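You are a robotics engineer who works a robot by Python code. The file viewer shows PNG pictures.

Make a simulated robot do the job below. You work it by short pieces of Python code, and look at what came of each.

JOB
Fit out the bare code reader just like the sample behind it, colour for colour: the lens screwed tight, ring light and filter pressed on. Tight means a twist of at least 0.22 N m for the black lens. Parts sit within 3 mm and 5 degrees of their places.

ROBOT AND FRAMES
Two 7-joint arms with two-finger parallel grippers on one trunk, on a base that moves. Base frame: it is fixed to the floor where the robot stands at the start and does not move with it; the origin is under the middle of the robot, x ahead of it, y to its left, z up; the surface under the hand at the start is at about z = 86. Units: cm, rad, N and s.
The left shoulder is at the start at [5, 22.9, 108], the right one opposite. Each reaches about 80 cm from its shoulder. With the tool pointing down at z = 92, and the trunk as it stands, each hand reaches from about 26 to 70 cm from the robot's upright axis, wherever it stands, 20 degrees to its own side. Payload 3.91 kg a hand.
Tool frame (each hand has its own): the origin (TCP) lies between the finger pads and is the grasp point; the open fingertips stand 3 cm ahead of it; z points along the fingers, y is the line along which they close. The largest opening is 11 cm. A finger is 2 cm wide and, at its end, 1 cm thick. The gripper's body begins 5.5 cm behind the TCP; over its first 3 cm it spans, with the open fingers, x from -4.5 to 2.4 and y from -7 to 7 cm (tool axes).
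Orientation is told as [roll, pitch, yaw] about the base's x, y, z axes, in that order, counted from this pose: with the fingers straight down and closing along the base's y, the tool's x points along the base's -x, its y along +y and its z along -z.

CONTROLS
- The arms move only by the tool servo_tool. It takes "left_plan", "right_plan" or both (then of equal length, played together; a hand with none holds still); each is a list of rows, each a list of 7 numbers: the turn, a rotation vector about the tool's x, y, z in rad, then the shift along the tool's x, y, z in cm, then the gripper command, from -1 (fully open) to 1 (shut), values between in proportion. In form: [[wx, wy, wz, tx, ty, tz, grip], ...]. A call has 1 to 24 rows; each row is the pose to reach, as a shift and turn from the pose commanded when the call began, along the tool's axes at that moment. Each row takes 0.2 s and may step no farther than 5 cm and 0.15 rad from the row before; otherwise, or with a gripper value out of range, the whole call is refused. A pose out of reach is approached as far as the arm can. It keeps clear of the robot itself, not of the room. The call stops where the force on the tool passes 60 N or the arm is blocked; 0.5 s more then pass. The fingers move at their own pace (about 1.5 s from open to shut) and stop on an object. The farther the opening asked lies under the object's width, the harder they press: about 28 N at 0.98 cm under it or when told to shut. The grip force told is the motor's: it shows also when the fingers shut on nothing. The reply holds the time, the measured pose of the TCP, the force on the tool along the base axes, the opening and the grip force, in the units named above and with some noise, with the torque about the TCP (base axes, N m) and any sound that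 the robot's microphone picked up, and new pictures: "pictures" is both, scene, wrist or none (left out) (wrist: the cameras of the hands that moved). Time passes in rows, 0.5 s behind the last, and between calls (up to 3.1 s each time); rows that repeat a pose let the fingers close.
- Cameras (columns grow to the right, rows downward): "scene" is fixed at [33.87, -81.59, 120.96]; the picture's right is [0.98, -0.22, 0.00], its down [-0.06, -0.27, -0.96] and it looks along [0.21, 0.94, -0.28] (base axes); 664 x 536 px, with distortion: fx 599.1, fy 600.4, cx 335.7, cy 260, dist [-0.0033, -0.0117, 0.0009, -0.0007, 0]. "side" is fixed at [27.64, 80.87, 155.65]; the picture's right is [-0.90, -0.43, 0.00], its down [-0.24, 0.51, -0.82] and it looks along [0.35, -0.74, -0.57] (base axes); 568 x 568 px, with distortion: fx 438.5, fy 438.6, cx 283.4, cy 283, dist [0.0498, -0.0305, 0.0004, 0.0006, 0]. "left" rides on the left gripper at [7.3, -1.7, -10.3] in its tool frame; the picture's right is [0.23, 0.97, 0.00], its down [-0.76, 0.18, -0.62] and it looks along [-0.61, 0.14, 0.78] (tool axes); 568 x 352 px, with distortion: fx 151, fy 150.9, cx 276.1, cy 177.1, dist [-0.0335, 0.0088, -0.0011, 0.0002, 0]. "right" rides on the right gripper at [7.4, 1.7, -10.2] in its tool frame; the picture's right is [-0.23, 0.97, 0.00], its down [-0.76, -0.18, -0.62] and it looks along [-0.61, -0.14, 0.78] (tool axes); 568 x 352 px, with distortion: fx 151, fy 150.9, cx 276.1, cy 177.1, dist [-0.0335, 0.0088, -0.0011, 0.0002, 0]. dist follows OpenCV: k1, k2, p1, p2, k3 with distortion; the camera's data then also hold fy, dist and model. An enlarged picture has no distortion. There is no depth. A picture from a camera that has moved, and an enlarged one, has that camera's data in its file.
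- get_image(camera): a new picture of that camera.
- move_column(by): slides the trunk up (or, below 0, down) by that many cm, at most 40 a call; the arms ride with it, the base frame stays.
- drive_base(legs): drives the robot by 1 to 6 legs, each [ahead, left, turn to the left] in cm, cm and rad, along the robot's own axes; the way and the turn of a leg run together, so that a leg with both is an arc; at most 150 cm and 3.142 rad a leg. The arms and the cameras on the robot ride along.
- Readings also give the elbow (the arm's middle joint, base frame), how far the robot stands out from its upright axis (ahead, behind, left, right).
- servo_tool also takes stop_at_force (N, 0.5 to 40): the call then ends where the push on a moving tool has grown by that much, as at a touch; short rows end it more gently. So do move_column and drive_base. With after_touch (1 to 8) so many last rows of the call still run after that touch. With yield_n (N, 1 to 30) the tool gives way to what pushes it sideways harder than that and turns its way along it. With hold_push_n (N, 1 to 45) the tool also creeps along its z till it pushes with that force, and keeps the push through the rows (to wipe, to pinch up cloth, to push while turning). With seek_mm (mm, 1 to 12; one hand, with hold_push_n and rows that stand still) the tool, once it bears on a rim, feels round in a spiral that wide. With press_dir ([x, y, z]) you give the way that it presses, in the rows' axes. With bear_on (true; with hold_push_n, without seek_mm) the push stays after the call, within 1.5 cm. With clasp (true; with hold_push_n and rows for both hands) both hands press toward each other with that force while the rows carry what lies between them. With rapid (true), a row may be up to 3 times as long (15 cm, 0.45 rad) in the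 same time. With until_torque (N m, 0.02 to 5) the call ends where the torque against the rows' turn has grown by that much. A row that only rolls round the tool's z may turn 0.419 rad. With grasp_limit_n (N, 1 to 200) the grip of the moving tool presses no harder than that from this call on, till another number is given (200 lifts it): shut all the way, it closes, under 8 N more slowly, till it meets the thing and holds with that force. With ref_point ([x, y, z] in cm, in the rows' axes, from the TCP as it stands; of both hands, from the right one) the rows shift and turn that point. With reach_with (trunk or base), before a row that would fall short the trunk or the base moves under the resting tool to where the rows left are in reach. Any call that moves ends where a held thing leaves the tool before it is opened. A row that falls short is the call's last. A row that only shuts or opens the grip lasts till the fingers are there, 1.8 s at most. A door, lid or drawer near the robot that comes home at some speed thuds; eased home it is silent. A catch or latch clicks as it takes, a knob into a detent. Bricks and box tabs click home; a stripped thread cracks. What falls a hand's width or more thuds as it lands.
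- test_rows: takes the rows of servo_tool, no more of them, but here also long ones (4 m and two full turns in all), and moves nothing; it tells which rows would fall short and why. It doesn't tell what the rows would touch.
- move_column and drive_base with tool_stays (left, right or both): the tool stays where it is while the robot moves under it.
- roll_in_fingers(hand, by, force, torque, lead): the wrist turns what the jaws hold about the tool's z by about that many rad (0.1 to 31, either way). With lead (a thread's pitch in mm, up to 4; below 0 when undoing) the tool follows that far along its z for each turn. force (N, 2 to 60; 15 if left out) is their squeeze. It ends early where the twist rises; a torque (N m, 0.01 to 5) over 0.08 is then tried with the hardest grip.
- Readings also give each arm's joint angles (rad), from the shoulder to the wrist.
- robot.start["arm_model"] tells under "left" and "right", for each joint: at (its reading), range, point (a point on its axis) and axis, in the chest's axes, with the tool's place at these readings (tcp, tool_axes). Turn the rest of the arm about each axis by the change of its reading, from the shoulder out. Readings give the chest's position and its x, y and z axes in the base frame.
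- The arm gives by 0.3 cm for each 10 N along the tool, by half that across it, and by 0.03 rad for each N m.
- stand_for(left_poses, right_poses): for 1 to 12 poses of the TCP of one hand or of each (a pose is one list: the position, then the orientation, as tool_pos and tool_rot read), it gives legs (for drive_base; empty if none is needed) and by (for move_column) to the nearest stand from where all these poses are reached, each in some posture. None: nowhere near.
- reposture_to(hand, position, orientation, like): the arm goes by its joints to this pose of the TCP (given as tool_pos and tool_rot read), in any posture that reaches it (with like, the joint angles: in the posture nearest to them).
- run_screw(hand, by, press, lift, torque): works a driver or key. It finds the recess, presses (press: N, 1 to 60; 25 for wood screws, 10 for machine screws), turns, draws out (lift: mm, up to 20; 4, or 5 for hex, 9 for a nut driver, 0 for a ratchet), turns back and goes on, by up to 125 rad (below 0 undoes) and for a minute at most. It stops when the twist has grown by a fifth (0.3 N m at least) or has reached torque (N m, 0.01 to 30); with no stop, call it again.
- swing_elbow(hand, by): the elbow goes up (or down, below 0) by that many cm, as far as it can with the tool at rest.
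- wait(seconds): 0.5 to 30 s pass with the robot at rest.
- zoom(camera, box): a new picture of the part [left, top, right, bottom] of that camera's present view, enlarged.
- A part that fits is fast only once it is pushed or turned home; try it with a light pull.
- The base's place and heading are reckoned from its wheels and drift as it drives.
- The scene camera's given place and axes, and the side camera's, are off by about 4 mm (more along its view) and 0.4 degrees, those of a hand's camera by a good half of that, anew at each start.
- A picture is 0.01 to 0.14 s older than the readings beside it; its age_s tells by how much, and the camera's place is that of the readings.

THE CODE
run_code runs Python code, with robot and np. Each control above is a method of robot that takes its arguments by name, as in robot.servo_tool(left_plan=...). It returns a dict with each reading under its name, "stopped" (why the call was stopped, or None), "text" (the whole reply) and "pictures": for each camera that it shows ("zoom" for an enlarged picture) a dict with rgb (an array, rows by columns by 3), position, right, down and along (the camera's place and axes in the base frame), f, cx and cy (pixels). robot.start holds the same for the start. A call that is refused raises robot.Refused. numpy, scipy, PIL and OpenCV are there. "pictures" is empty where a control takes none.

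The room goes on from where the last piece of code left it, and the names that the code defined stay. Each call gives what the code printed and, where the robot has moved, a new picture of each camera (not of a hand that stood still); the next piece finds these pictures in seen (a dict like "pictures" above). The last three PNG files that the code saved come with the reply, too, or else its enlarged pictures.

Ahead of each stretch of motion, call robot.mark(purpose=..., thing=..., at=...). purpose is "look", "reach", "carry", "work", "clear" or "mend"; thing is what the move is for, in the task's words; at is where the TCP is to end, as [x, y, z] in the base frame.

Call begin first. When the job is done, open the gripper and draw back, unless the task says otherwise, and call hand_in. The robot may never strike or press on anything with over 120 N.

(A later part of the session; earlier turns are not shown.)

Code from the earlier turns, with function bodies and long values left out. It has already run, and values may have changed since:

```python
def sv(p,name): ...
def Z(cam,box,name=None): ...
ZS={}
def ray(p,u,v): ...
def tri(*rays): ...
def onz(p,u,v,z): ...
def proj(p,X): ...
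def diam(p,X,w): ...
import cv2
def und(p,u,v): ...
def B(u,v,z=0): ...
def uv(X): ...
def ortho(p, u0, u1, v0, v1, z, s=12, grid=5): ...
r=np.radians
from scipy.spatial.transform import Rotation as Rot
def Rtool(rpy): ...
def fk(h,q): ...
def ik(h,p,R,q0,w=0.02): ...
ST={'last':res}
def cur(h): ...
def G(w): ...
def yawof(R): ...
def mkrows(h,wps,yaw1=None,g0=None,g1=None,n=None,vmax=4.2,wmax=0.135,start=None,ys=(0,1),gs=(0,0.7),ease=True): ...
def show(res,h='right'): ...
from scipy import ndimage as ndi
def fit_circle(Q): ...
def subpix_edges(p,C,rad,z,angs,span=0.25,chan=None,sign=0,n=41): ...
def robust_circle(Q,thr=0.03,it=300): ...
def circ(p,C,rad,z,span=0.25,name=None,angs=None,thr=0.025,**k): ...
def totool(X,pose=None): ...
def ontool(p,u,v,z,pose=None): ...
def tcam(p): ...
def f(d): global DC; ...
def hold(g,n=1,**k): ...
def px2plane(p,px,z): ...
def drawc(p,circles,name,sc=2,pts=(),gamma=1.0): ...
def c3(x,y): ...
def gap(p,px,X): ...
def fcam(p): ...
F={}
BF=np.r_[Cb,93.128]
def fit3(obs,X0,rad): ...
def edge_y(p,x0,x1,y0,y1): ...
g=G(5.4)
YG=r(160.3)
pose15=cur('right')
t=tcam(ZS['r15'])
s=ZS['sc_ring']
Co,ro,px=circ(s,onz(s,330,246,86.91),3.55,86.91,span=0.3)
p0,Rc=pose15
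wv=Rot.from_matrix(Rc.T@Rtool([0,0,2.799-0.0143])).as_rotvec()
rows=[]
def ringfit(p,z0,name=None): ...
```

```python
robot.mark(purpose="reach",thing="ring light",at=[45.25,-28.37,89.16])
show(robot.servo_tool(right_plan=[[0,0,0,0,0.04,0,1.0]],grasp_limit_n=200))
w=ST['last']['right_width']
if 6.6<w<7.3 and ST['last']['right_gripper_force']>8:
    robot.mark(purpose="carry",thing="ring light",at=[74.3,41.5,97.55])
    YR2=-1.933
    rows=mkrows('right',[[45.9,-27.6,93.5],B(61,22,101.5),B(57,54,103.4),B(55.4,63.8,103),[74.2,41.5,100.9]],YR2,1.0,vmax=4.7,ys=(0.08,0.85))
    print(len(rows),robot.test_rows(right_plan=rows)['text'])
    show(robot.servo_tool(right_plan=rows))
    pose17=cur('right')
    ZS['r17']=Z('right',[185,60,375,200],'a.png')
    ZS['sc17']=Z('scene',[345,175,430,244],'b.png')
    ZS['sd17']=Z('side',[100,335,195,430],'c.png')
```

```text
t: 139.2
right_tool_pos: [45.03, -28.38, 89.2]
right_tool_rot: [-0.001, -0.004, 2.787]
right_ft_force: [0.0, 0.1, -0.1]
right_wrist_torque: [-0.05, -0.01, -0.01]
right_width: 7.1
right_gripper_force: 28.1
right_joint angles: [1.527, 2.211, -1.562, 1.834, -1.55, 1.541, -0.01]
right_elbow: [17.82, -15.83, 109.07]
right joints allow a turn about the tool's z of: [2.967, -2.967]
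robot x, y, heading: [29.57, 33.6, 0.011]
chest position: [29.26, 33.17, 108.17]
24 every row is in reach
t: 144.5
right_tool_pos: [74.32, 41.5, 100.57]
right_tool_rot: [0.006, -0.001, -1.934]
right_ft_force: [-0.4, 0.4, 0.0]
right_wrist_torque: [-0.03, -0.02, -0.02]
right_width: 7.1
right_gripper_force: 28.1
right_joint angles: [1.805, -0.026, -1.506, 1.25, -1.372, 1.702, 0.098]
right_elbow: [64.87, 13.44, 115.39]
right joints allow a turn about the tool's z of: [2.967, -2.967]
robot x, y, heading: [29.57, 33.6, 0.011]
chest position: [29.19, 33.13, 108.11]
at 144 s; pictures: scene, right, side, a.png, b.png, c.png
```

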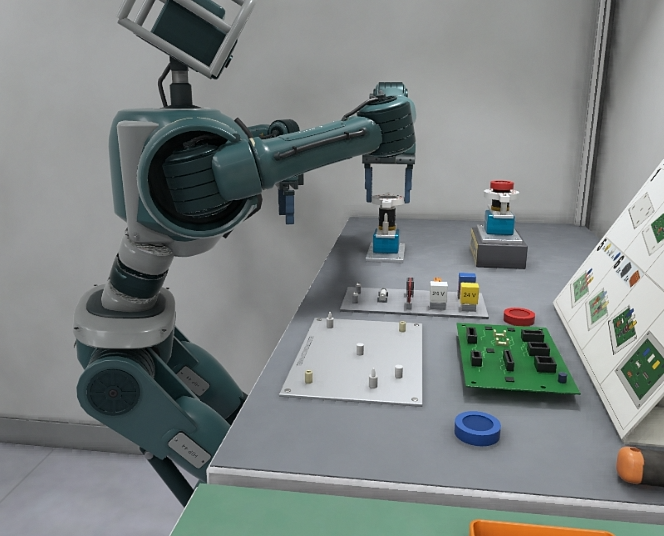

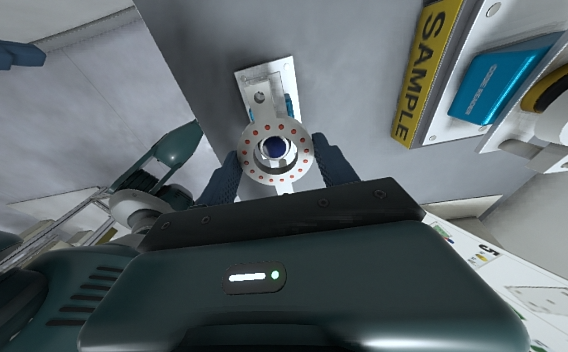

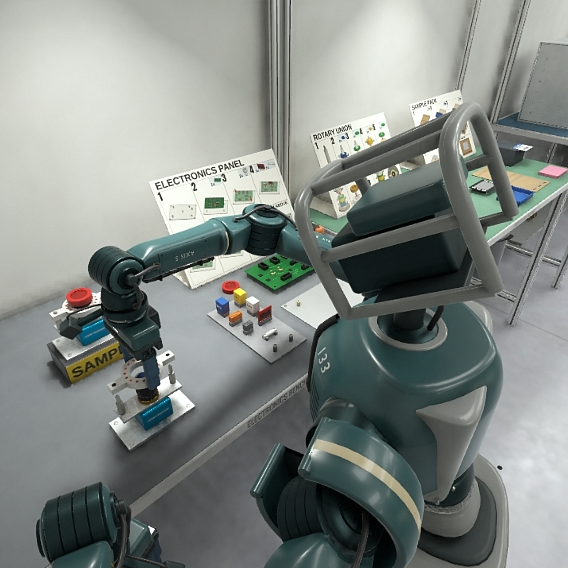

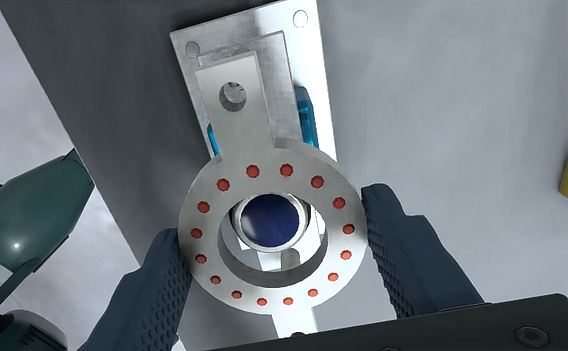

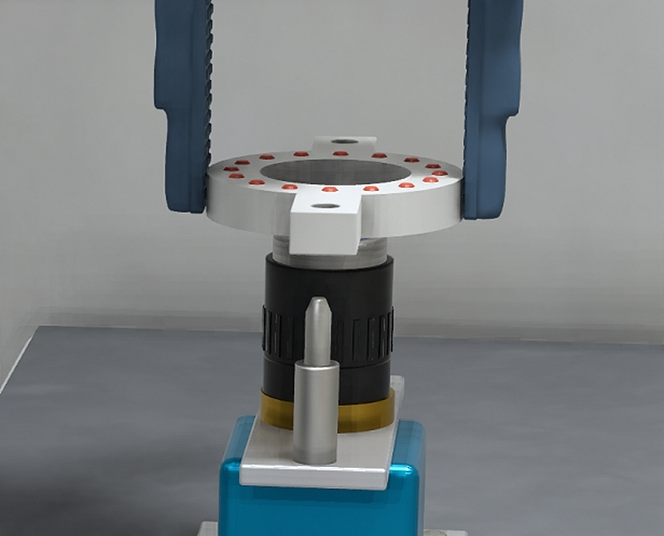

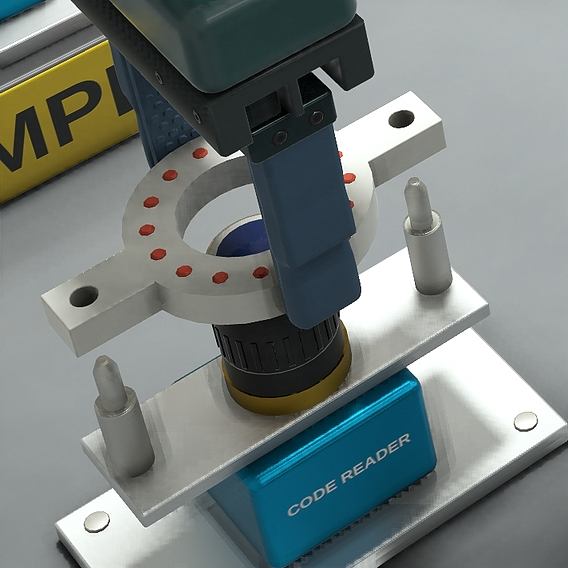

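```python
def blob(p,u,v,w,h,dark=True):
    im=p['rgb'].astype(float).mean(2)[v-h:v+h+1,u-w:u+w+1]
    bg=np.median(np.r_[im[:,0],im[:,-1]]);m=ndi.binary_fill_holes(im<bg-0.16*bg)
    lab,n=ndi.label(m);m=lab==lab[h,w]
    y,x=np.nonzero(m);return np.array([u-w+x.mean(),v-h+y.mean()])
def ringpose(a,b,qa,qb):
    H=[]
    for x,y in zip(qa,qb):
        X,e=tri(ray(a,*x),ray(b,*y));H.append(X);print('hole',np.round(x,1),np.round(y,1),X,np.round(e,3))
    return H
a=fcam(ZS['sc17']);b=fcam(ZS['sd17'])
H=ringpose(a,b,[blob(a,325,206,20,5),blob(a,345,141,19,4)],[blob(b,401,119,18,13),blob(b,84,296,20,15)])
PM,PP=F['pin-'][0],F['pin+'][0]
print(H[0]-PM,H[1]-PP)
print('centre off',(H[0]+H[1])/2-(PM+PP)/2,'yaw off',np.arctan2(*(H[1]-H[0])[1::-1])-np.arctan2(*(PP-PM)[1::-1]))
print(ringfit(ZS['r17'],1.9))
t=tcam(ZS['r17']);p0,Rc=pose17
for z in (3.5,3.6,3.7):
    C,rad,px=circ(t,[0,0],1.243,z,span=0.2,name='a.png');print(z,C,rad,Rc@np.r_[C,z])
drawc(a,[(H[0],0.39),(H[1],0.39),(PM,0.17),(PP,0.17)],'b.png');drawc(b,[(H[0],0.39),(H[1],0.39),(PM,0.17),(PP,0.17)],'c.png')
```

```text
hole [325.1 205.5] [400.9 118.7] [71.703 36.609 98.53 ] [0.002 0.002]
hole [343.5 141.3] [ 83.9 295.9] [75.315 46.307 98.552] [0.043 0.043]
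[ 0.072 -0.135  2.542] [ 0.054 -0.088  2.563]
centre off [ 0.063 -0.112  2.552] yaw off 0.0031586530030640603
(array([-0.003, -0.008]), np.float64(1.8601119136610311), array([ 5.167, -0.006]), np.float64(0.40273342335535367), np.float64(0.00045094220124957036))
3.5 [ 0.114 -0.105] 1.2194229899295066 [-0.039  0.133 -3.501]
3.6 [ 0.063 -0.118] 1.2282015822676866 [-0.069  0.09  -3.601]
3.7 [ 0.013 -0.131] 1.2369990539628335 [-0.098  0.047 -3.701]
at 144 s; pictures: a.png, b.png, c.png
```

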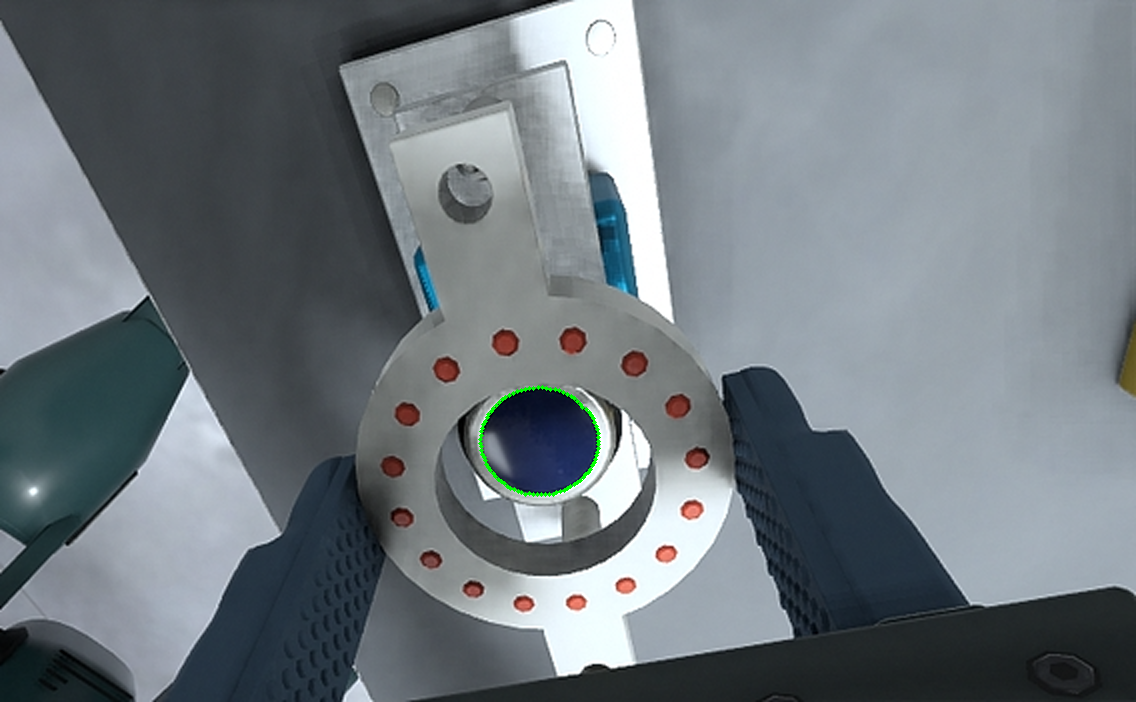

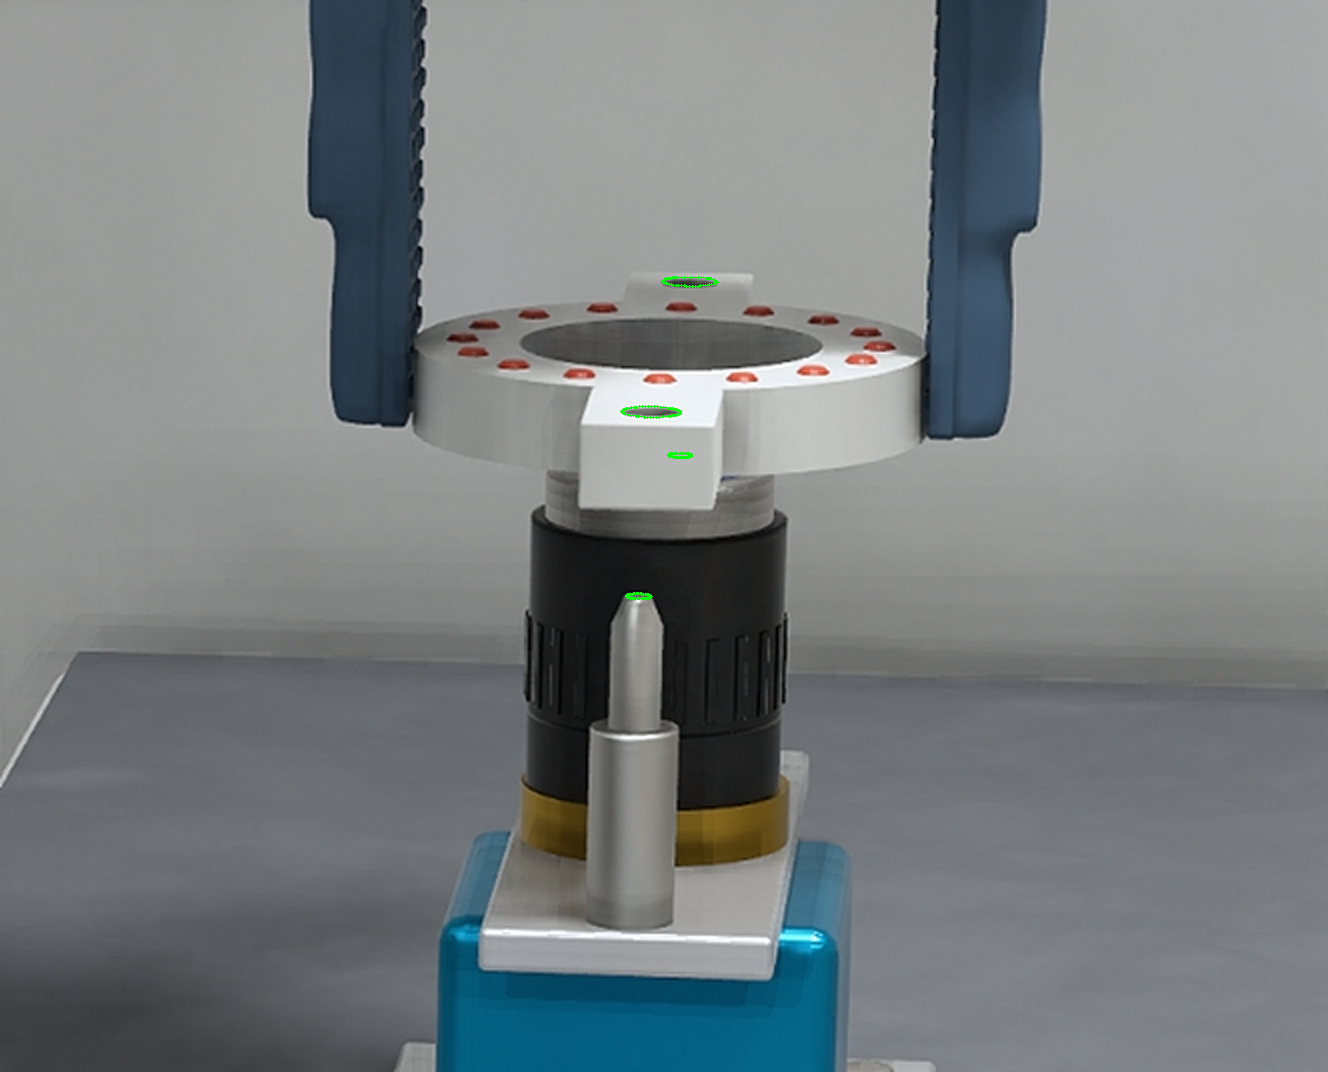

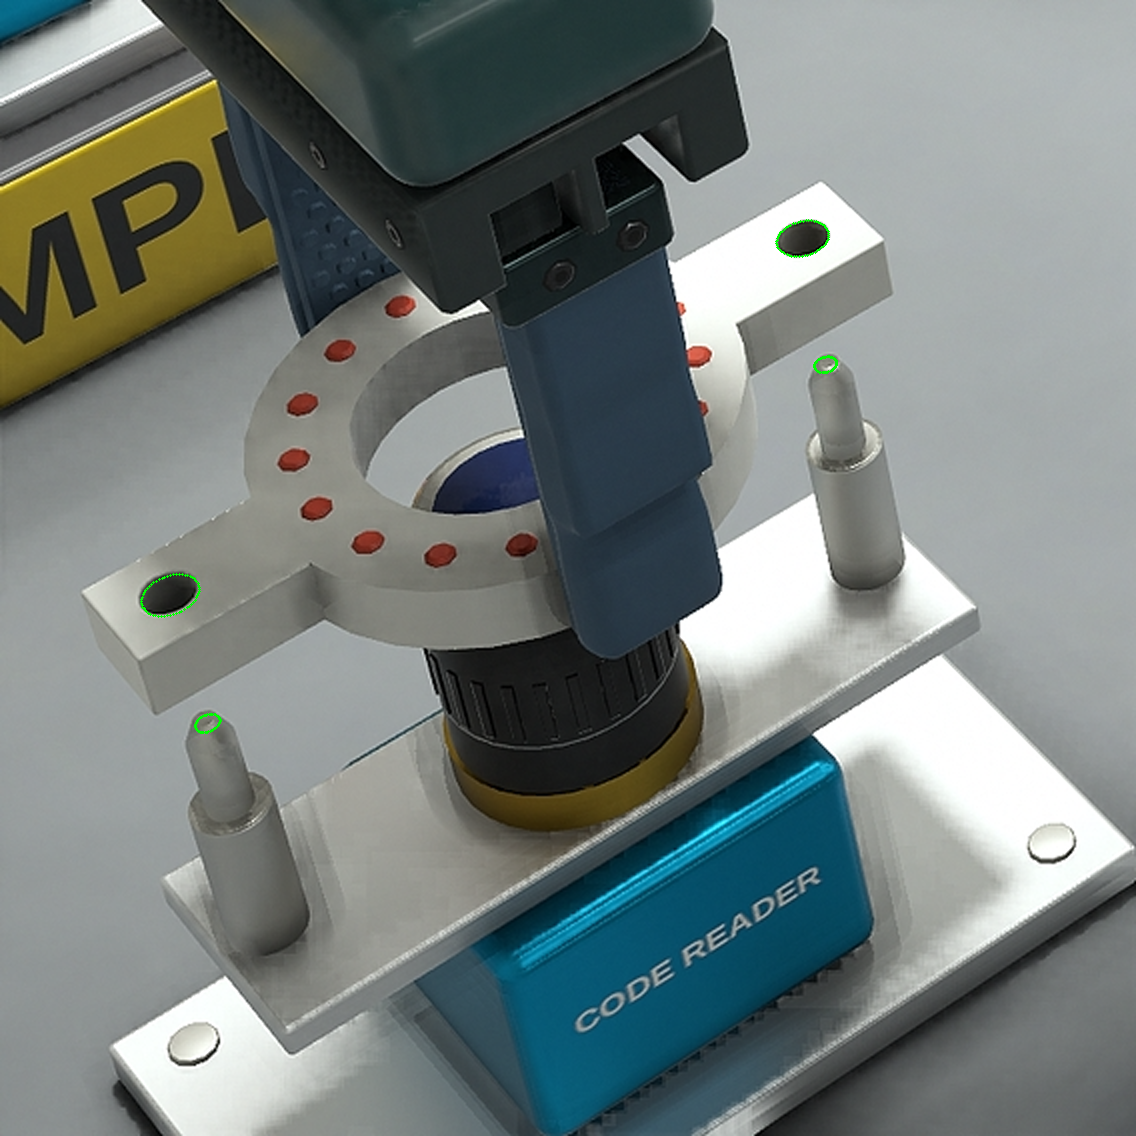

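```python
robot.mark(purpose="carry",thing="ring light",at=[74.26,41.58,97.5])
p0,Rc=pose17
wv=Rot.from_matrix(Rc.T@Rtool([0.002,0,-1.934-0.003])).as_rotvec()
rows=[]
for fr,dz in [(0.7,0.35),(1,0.8),(1,1.2),(1,1.55),(1,1.9),(1,2.25),(1,2.55),(1,2.8),(1,3.0),(1,3.15),(1,3.3)]:
    rows.append([float(x) for x in [*(wv*fr),*(Rc.T@np.array([-0.068*fr,0.095*fr,-dz])),1.0]])
show(robot.servo_tool(right_plan=rows,stop_at_force=6,ref_point=[0,0,2.5]))
pose18=cur('right')
ZS['r18']=Z('right',[185,60,375,200],'a.png')
ZS['sc18']=Z('scene',[345,175,430,244],'b.png')
ZS['sd18']=Z('side',[100,335,195,430],'c.png')
```

```text
t: 147.5
right_tool_pos: [74.35, 41.71, 97.56]
right_tool_rot: [0.0, -0.003, -1.933]
right_ft_force: [-0.5, -0.3, -1.0]
right_wrist_torque: [-0.03, -0.1, 0.03]
right_width: 7.1
right_gripper_force: 28.0
right_joint angles: [1.752, -0.017, -1.538, 1.279, -1.401, 1.653, 0.11]
right_elbow: [64.71, 13.09, 114.04]
right joints allow a turn about the tool's z of: [2.967, -2.967]
robot x, y, heading: [29.56, 33.6, 0.011]
chest position: [29.18, 33.12, 108.1]
heard: snap
stopped in row 11 (right hand): the force on the tool changed by as much as was asked; the commanded pose now lies on the row's line, as far along as the tool got
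at 148 s; pictures: scene, right, side, a.png, b.png, c.png
```

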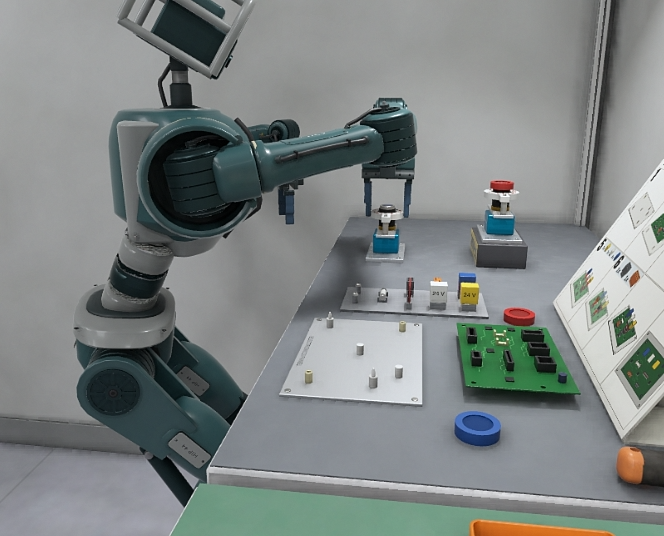

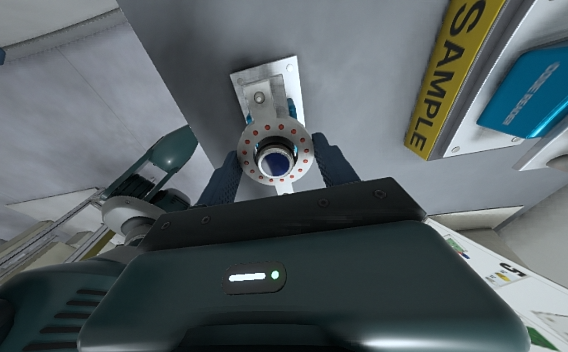

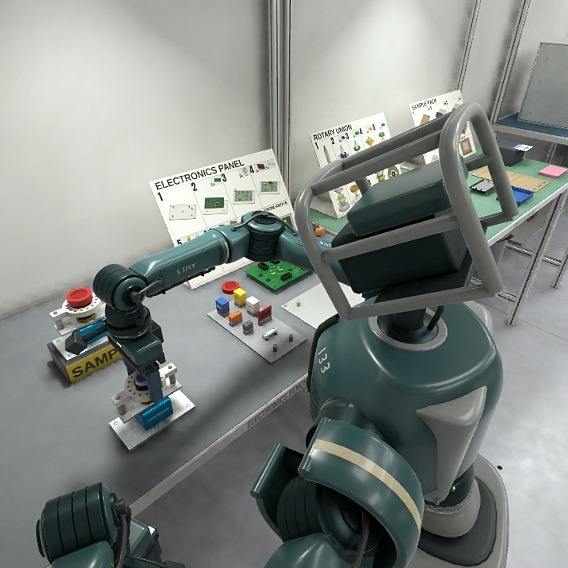

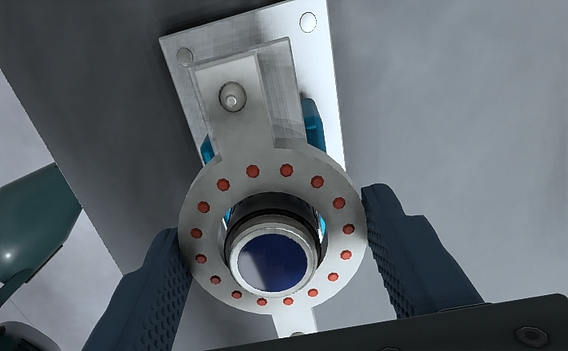

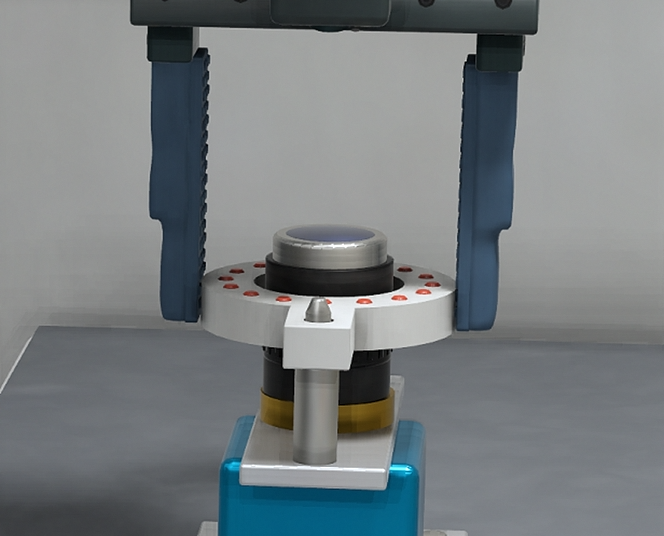

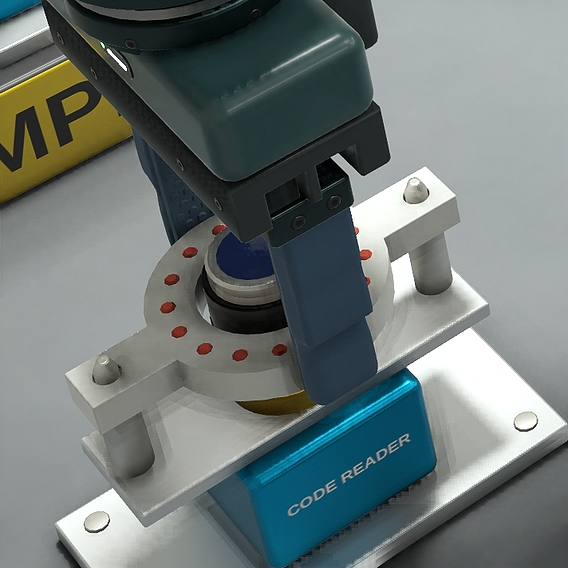

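```python
robot.mark(purpose="work",thing="ring light",at=[74.33,41.68,97.5])
show(robot.servo_tool(right_plan=[[0,0,0,0,0,z,1.0] for z in (0.2,0.4,0.55,0.55,0.55)]))
ZS['sc19']=Z('scene',[345,175,430,244],'a.png')
print(edge_y(ZS['sc18'],290,345,360,380),edge_y(ZS['sc19'],290,345,360,380))
```

```text
t: 148.6
right_tool_pos: [74.35, 41.71, 97.56]
right_tool_rot: [0.0, -0.002, -1.933]
right_ft_force: [-3.5, -0.5, 10.1]
right_mean force: [-2.65, -0.51, 9.84]
right_wrist_torque: [-0.1, 0.02, -0.03]
right_width: 7.1
right_gripper_force: 27.5
right_joint angles: [1.752, -0.019, -1.538, 1.278, -1.403, 1.653, 0.108]
right_elbow: [64.97, 13.01, 113.84]
right joints allow a turn about the tool's z of: [2.967, -2.967]
robot x, y, heading: [29.56, 33.6, 0.011]
chest position: [29.14, 33.14, 108.16]
376.5032652861608 376.2643041988575
at 149 s; pictures: scene, side, a.png
```

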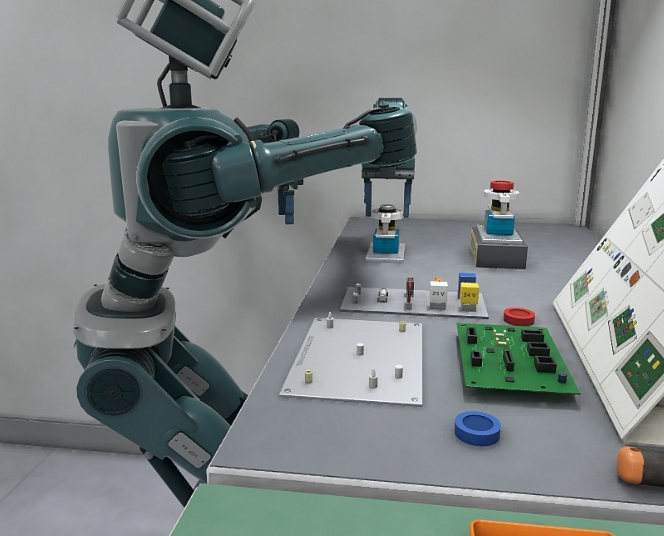

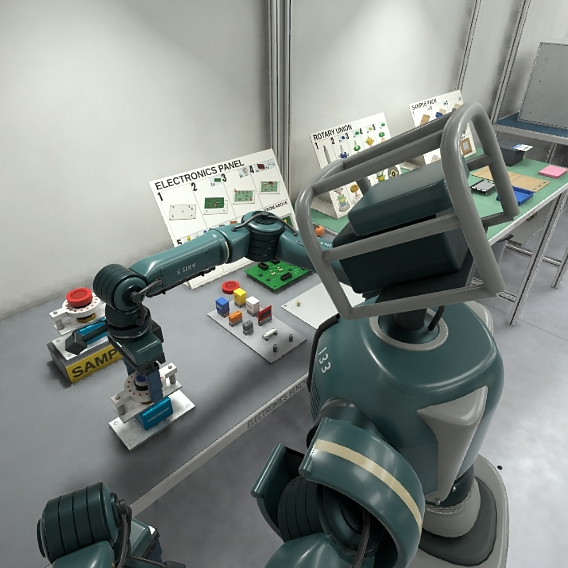

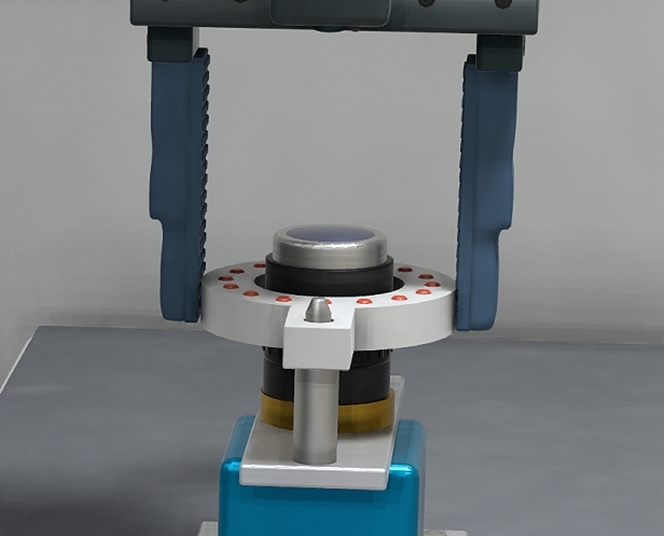

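```python
robot.mark(purpose="work",thing="ring light",at=[74.33,41.68,97.6])
show(robot.servo_tool(right_plan=[[0,0,0,0,0,z,1.0] for z in (-0.35,-0.6,-0.72,-0.72,-0.72)]))
ZS['sc20']=Z('scene',[345,175,430,244],'a.png')
print([edge_y(ZS[k],290,345,300,313) for k in ('sc18','sc19','sc20')])
def shift(a,b,box):
    x0,y0,x1,y1=box
    A=cv2.cvtColor(a['rgb'],cv2.COLOR_RGB2GRAY)[y0:y1,x0:x1].astype(np.float32);Bm=cv2.cvtColor(b['rgb'],cv2.COLOR_RGB2GRAY)[y0:y1,x0:x1].astype(np.float32)
    w=np.eye(2,3,dtype=np.float32);cv2.findTransformECC(A,Bm,w,cv2.MOTION_TRANSLATION);return w[:,2]
print(shift(ZS['sc19'],ZS['sc20'],(215,275,300,345)),shift(ZS['sc18'],ZS['sc19'],(215,275,300,345)))
```

```text
t: 149.7
right_tool_pos: [74.36, 41.71, 97.56]
right_tool_rot: [0.0, -0.003, -1.933]
right_ft_force: [-3.1, -0.4, -2.6]
right_mean force: [-2.86, -0.24, -2.66]
right_wrist_torque: [0.04, -0.08, -0.03]
right_width: 7.1
right_gripper_force: 27.6
right_joint angles: [1.752, -0.017, -1.538, 1.279, -1.401, 1.653, 0.11]
right_elbow: [64.68, 13.25, 113.86]
right joints allow a turn about the tool's z of: [2.967, -2.967]
robot x, y, heading: [29.56, 33.6, 0.011]
chest position: [29.32, 33.19, 108.14]
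[np.float64(303.40012513516825), np.float64(303.39034266494934), np.float64(303.39404117523947)]
[ 0.049 -0.048] [-0.005  0.043]
at 150 s; pictures: scene, side, a.png
```

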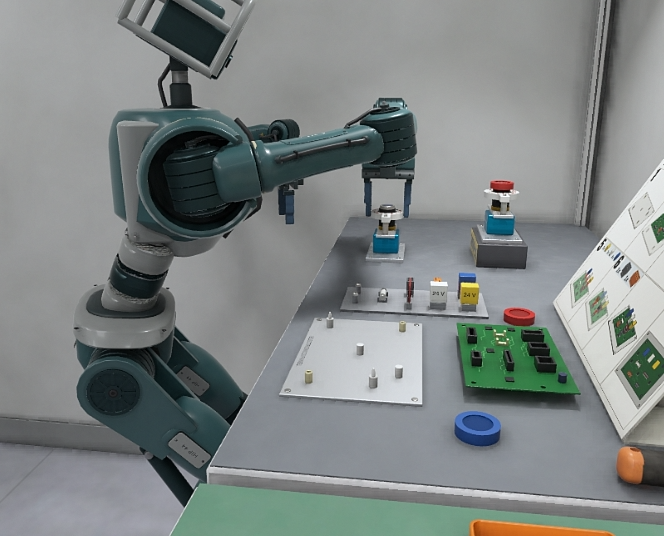

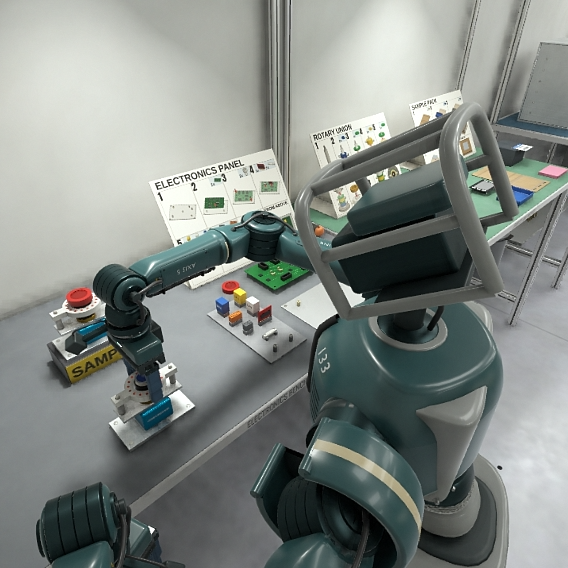

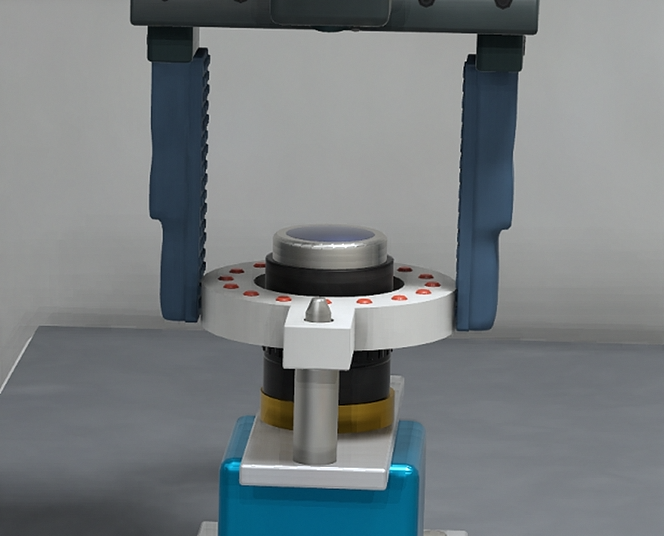

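```python
robot.mark(purpose="clear",thing="ring light",at=[74.3,41.7,102.0])
g=G(8.4)
show(robot.servo_tool(right_plan=[[0,0,0,0,0,0,g],[0,0,0,0,0,-1.2,g],[0,0,0,0,0,-3.1,g],[0,0,0,0,0,-4.3,g]]))
YF=r(-35)
robot.mark(purpose="reach",thing="red filter",at=[82.88,-1.29,89.2])
rows=mkrows('right',[B(58,57,102.6),B(70,39,100.5),B(77.6,28.5,96),[82.88,-1.29,91.9]],YF,g,G(6.6),vmax=4.5,gs=(0.2,0.8),ys=(0.1,0.92))
print(len(rows),robot.test_rows(right_plan=rows)['text'])
show(robot.servo_tool(right_plan=rows))
pose21=cur('right')
ZS['r21']=Z('right',[215,95,345,180])
t=tcam(ZS['r21']);z0=pose21[0][2]-87.28
for z in (z0-0.15,z0,z0+0.15):
    C,rad,px=circ(t,[0,0],2.39,z,span=0.45,name='a.png');print(z,C,rad,len(px))
ZS['sc21']=Z('scene',[470,260,570,341],'b.png')
ZS['sd21']=Z('side',[100,335,195,430],'c.png')
```

```text
t: 151.3
right_tool_pos: [74.35, 41.68, 101.95]
right_tool_rot: [0.0, -0.002, -1.933]
right_ft_force: [0.1, 0.1, 0.7]
right_wrist_torque: [0.0, 0.02, -0.01]
right_width: 8.4
right_gripper_force: 0.0
right_joint angles: [1.824, -0.035, -1.489, 1.223, -1.354, 1.726, 0.087]
right_elbow: [64.29, 13.49, 115.75]
right joints allow a turn about the tool's z of: [2.967, -2.967]
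robot x, y, heading: [29.57, 33.6, 0.011]
chest position: [29.34, 33.19, 108.14]
15 every row is in reach
t: 154.7
right_tool_pos: [82.53, -1.4, 91.92]
right_tool_rot: [-0.001, 0.006, -0.618]
right_ft_force: [1.0, 1.5, -0.5]
right_wrist_torque: [-0.03, -0.01, 0.01]
right_width: 6.59
right_gripper_force: 0.1
right_joint angles: [1.574, 0.92, -1.485, 1.374, -1.581, 1.663, -2.061]
right_elbow: [54.98, -12.45, 108.39]
right joints allow a turn about the tool's z of: [5.061, -0.873]
robot x, y, heading: [29.56, 33.6, 0.011]
chest position: [29.34, 33.2, 108.09]
4.49 [-0.009 -0.024] 2.3716731561246878 84
4.640000000000001 [-0.081 -0.042] 2.395752603323733 85
4.790000000000001 [-0.152 -0.059] 2.419698544855949 85
at 155 s; pictures: scene, right, side, a.png, b.png, c.png
```

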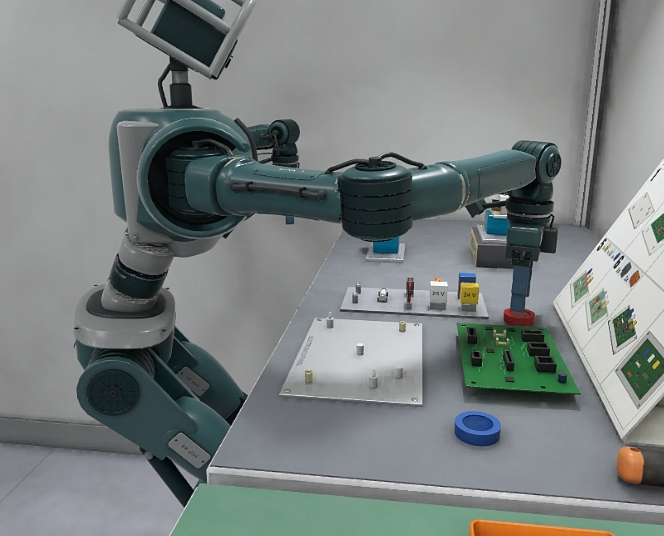

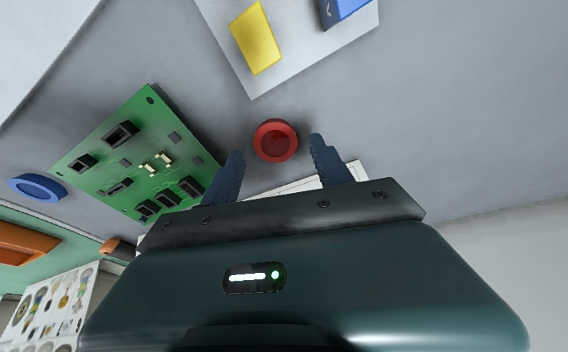

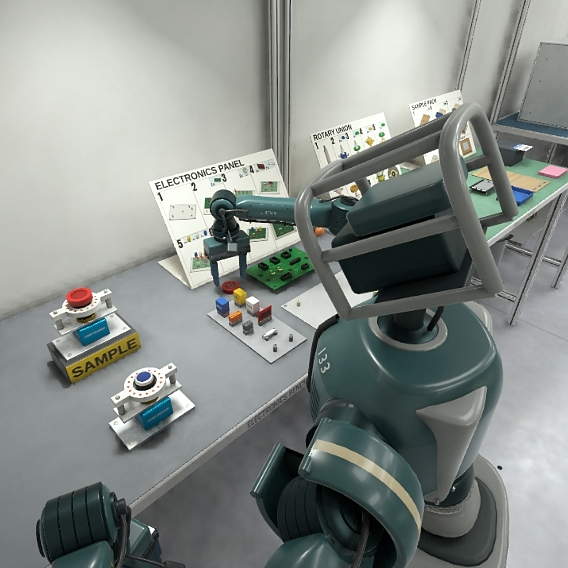

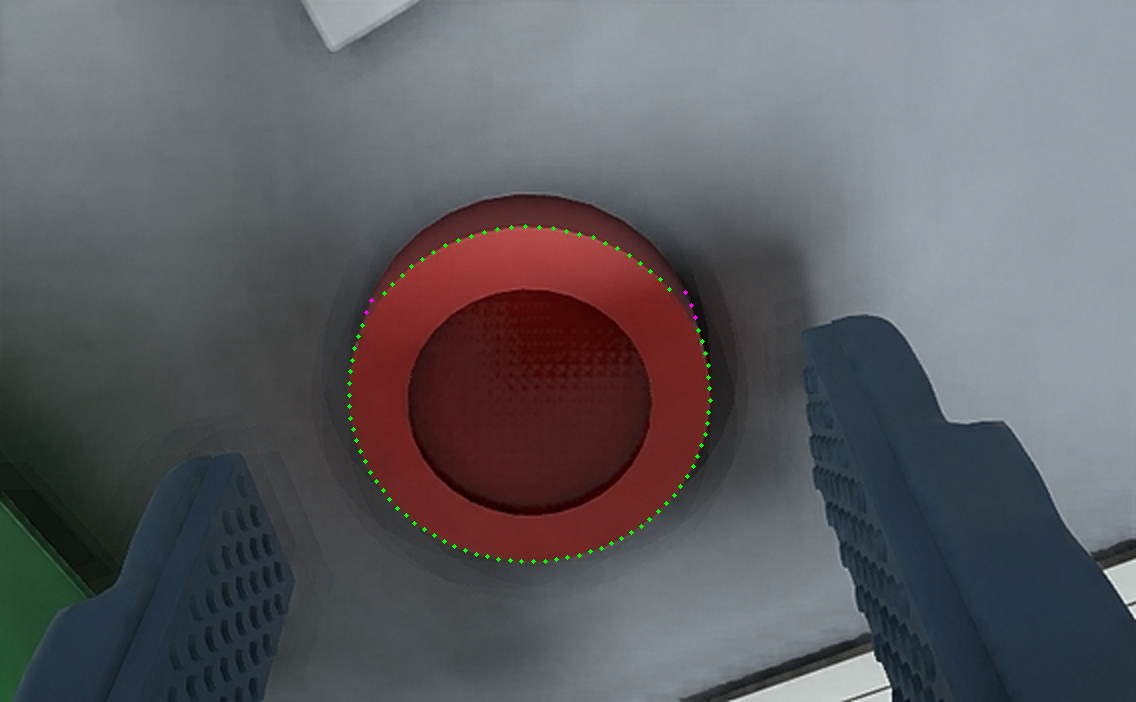

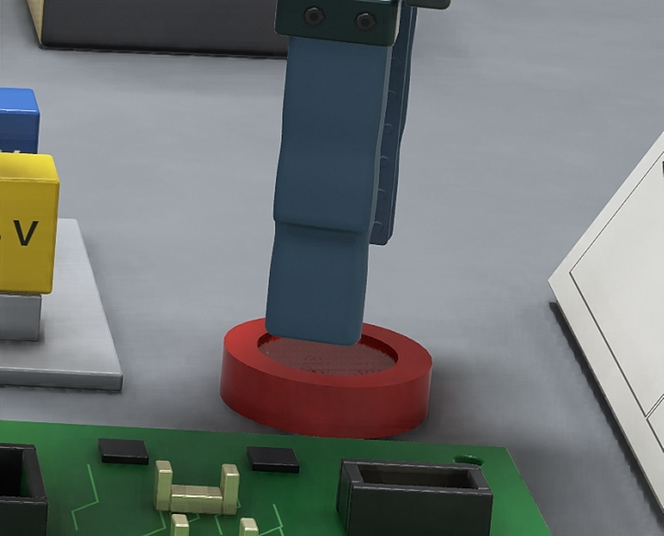

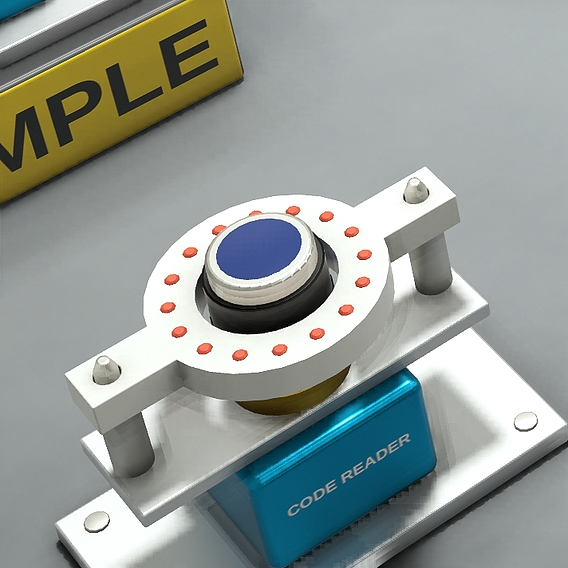

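```python
robot.mark(purpose="reach",thing="red filter",at=[82.55,-1.46,89.22])
p0,Rc=pose21
wv=Rot.from_matrix(Rc.T@Rtool([0,0,-0.618])).as_rotvec()
d=Rc@np.array([-0.07,-0.04,4.62]);d[2]=0
rows=[]
for fr,dz,w in [(0.5,0.4,6.5),(1,1.3,6.3),(1,2.1,6.1),(1,2.58,6.0),(1,2.68,6.0)]:
    rows.append([float(x) for x in [*(wv*fr),*(Rc.T@(d*fr+[0,0,-dz])),G(w)]])
show(robot.servo_tool(right_plan=rows,stop_at_force=6))
ZS['r22']=Z('right',[215,100,345,185]);t=tcam(ZS['r22'])
C,rad,px=circ(t,[0,0],2.39,1.95,span=0.3);print(C,rad,len(px))
if np.linalg.norm(C)<0.3 and len(px)>60:
    show(robot.servo_tool(right_plan=[[0,0,0,float(C[0]),float(C[1]),0,1.0]]))
    w=ST['last']['right_width']
    if 4.3<w<5.0 and ST['last']['right_gripper_force']>8:
        robot.mark(purpose="carry",thing="red filter",at=[74.3,41.55,99.5])
        rows=mkrows('right',[[82.2,-0.6,93.6],B(67,44,101.5),B(56.5,62.5,103.2),[74.3,41.55,101.2]],r(-20),1.0,vmax=4.2,ys=(0.1,0.9))
        print(len(rows),robot.test_rows(right_plan=rows)['text'])
        show(robot.servo_tool(right_plan=rows))
        pose23=cur('right')
        ZS['r23']=Z('right',[200,85,360,190],'a.png')
        ZS['sc23']=Z('scene',[345,175,430,244],'b.png')
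        ZS['sd23']=Z('side',[100,335,195,430],'c.png')
```

```text
t: 156.2
right_tool_pos: [82.85, -1.62, 89.26]
right_tool_rot: [0.001, -0.004, -0.618]
right_ft_force: [0.7, 0.0, 0.6]
right_wrist_torque: [0.02, -0.04, 0.02]
right_width: 6.02
right_gripper_force: 0.1
right_joint angles: [1.525, 0.927, -1.496, 1.379, -1.607, 1.6, -2.063]
right_elbow: [54.99, -13.17, 107.24]
right joints allow a turn about the tool's z of: [5.061, -0.873]
robot x, y, heading: [29.57, 33.6, 0.011]
chest position: [29.34, 33.19, 108.09]
[0.135 0.013] 2.393817694680299 83
t: 157.1
right_tool_pos: [82.58, -1.46, 89.12]
right_tool_rot: [0.001, -0.004, -0.618]
right_ft_force: [-0.3, -1.1, 0.2]
right_wrist_torque: [-0.02, -0.01, -0.02]
right_width: 4.6
right_gripper_force: 27.5
right_joint angles: [1.524, 0.93, -1.496, 1.389, -1.607, 1.6, -2.056]
right_elbow: [54.87, -13.26, 107.19]
right joints allow a turn about the tool's z of: [5.061, -0.873]
robot x, y, heading: [29.57, 33.6, 0.011]
chest position: [29.34, 33.19, 108.09]
17 every row is in reach
t: 160.8
right_tool_pos: [74.02, 41.52, 101.36]
right_tool_rot: [-0.002, 0.003, -0.346]
right_ft_force: [0.0, 0.4, -0.3]
right_wrist_torque: [0.01, 0.0, -0.03]
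right_width: 4.6
right_gripper_force: 27.5
right_joint angles: [1.799, -0.026, -1.475, 1.25, -1.377, 1.726, -1.484]
right_elbow: [64.58, 13.63, 115.47]
right joints allow a turn about the tool's z of: [5.061, -1.396]
robot x, y, heading: [29.57, 33.6, 0.011]
chest position: [29.26, 33.17, 108.05]
at 161 s; pictures: scene, right, side, a.png, b.png, c.png
```

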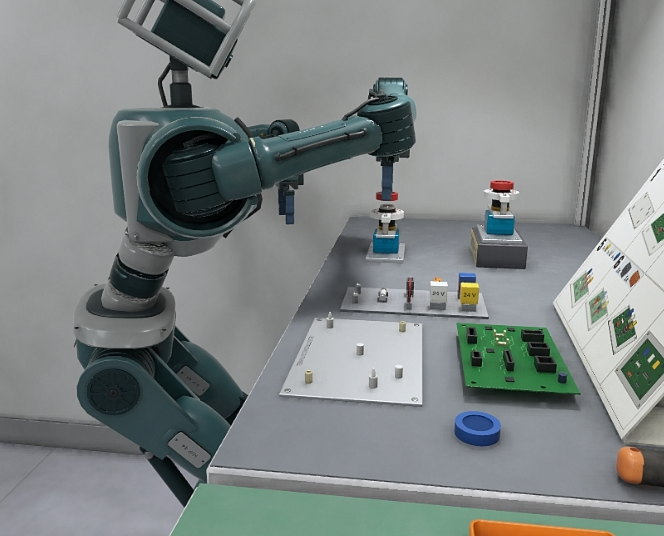

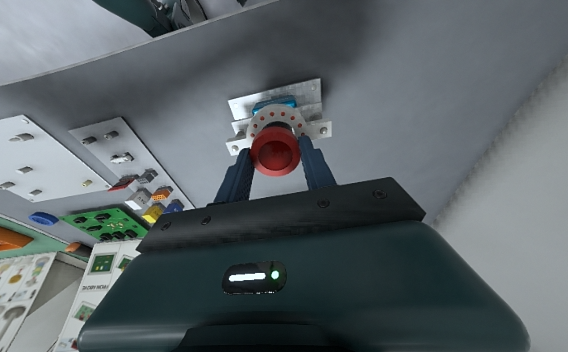

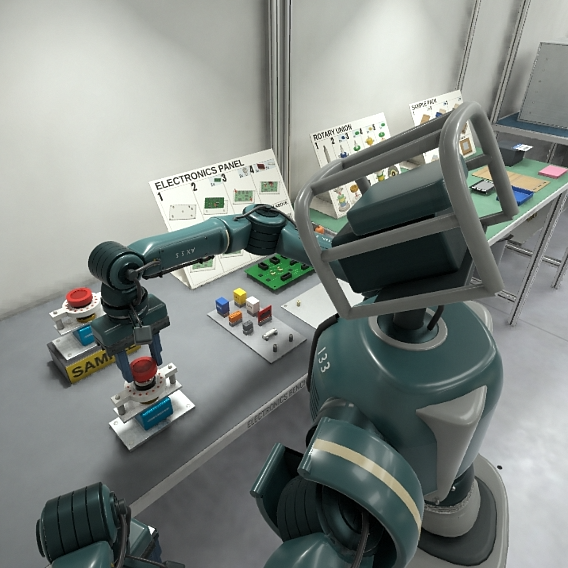

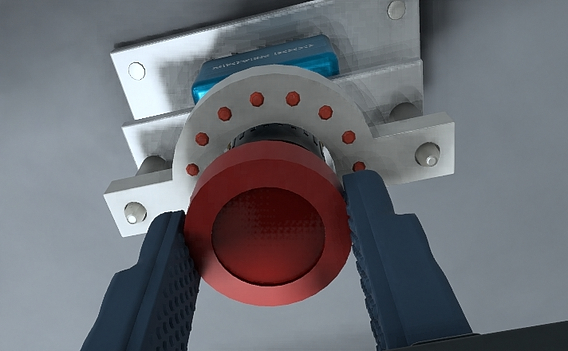

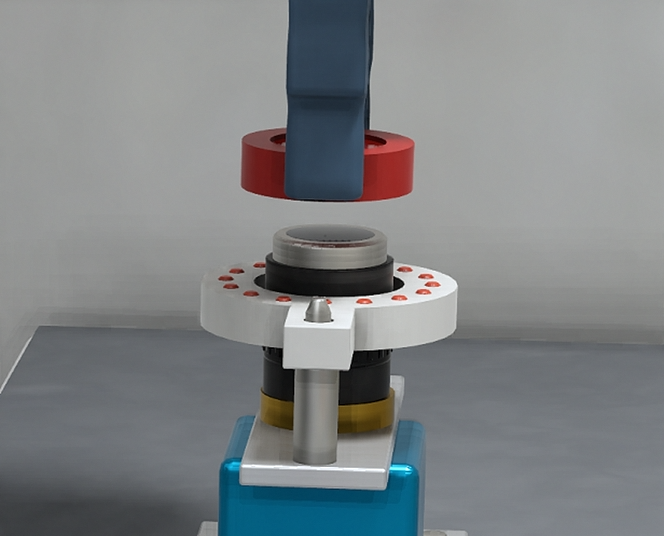

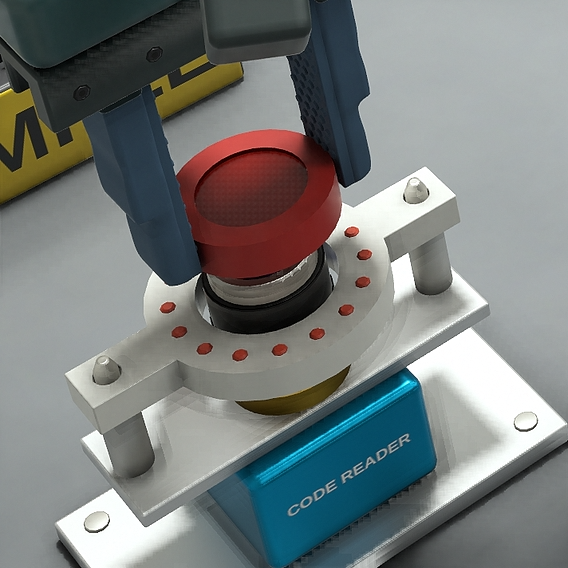

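```python
a=fcam(ZS['sc23']);b=fcam(ZS['sd23']);t=tcam(ZS['r23']);p0,Rc=pose23
# lens top
bl=fcam(ZS['sd21'])
XL,e=tri(ray(fcam(ZS['sc20']),330,234.5),ray(bl,258.5,249));print('lens top',XL,e)
C,rad,px=circ(bl,XL,1.24,XL[2],span=0.15);print(C,rad);XL[:2]=C
# filter top
XF,e=tri(ray(a,328.5,140),ray(b,252,187));print('filter',XF,e)
Q1,px1=subpix_edges(b,XF,2.39,XF[2],np.radians(np.linspace(-80,30,40)),0.25)
Q2,px2=subpix_edges(a,XF,2.39,XF[2],np.radians(np.r_[np.linspace(105,155,20),np.linspace(-10,35,20)]),0.4)
XF2,e=fit3([(b,px1),(a,px2)],XF,2.39);print(XF2,e)
for z in (XF[2],XF2[2]):
    C,rad,px=circ(b,XF,1.52,z,span=0.15);print('inner',z,C,rad,len(px))
print('offset',XF2-XL,XF2-BF)
drawc(a,[(XF2,2.39),(XL,1.24),(XF2-[0,0,1.3],2.39)],'a.png');drawc(b,[(XF2,2.39),(XF2,1.52),(XF2-[0,0,1.3],2.39)],'b.png')
C,rad,px=circ(t,[0,0],2.39,1.92,span=0.15,name='c.png');print('in tool',C,rad)
zp=p0[2]-96.2
pa=onz(t,130,216,zp);pb=onz(t,432,160,zp);print(pa,pb,np.linalg.norm(pa-pb),Rc@((pa+pb)/2-np.r_[C,1.92]))
```

```text
lens top [73.453 41.559 96.765] [np.float64(0.026150625783918996), np.float64(0.026150625783939896)]
[73.506 41.518] 1.2306738418640044
filter [73.249 41.44  99.412] [np.float64(0.04720894537373357), np.float64(0.04720894537373272)]
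[73.223 41.476 99.423] 1.3293822970570204
inner 99.4115023714971 [73.25 41.45] 1.61044368748273 88
inner 99.42263684770734 [73.241 41.457] 1.6100919204702058 88
offset [-0.283 -0.042  2.658] [-0.234 -0.072  6.295]
in tool [ 0.    -0.017] 2.395685470590132
[ 0.149 -4.927  5.16 ] [-0.181  5.377  5.16 ] 10.309465181201974 [ 0.086  0.219 -3.241]
at 161 s; pictures: a.png, b.png, c.png
```

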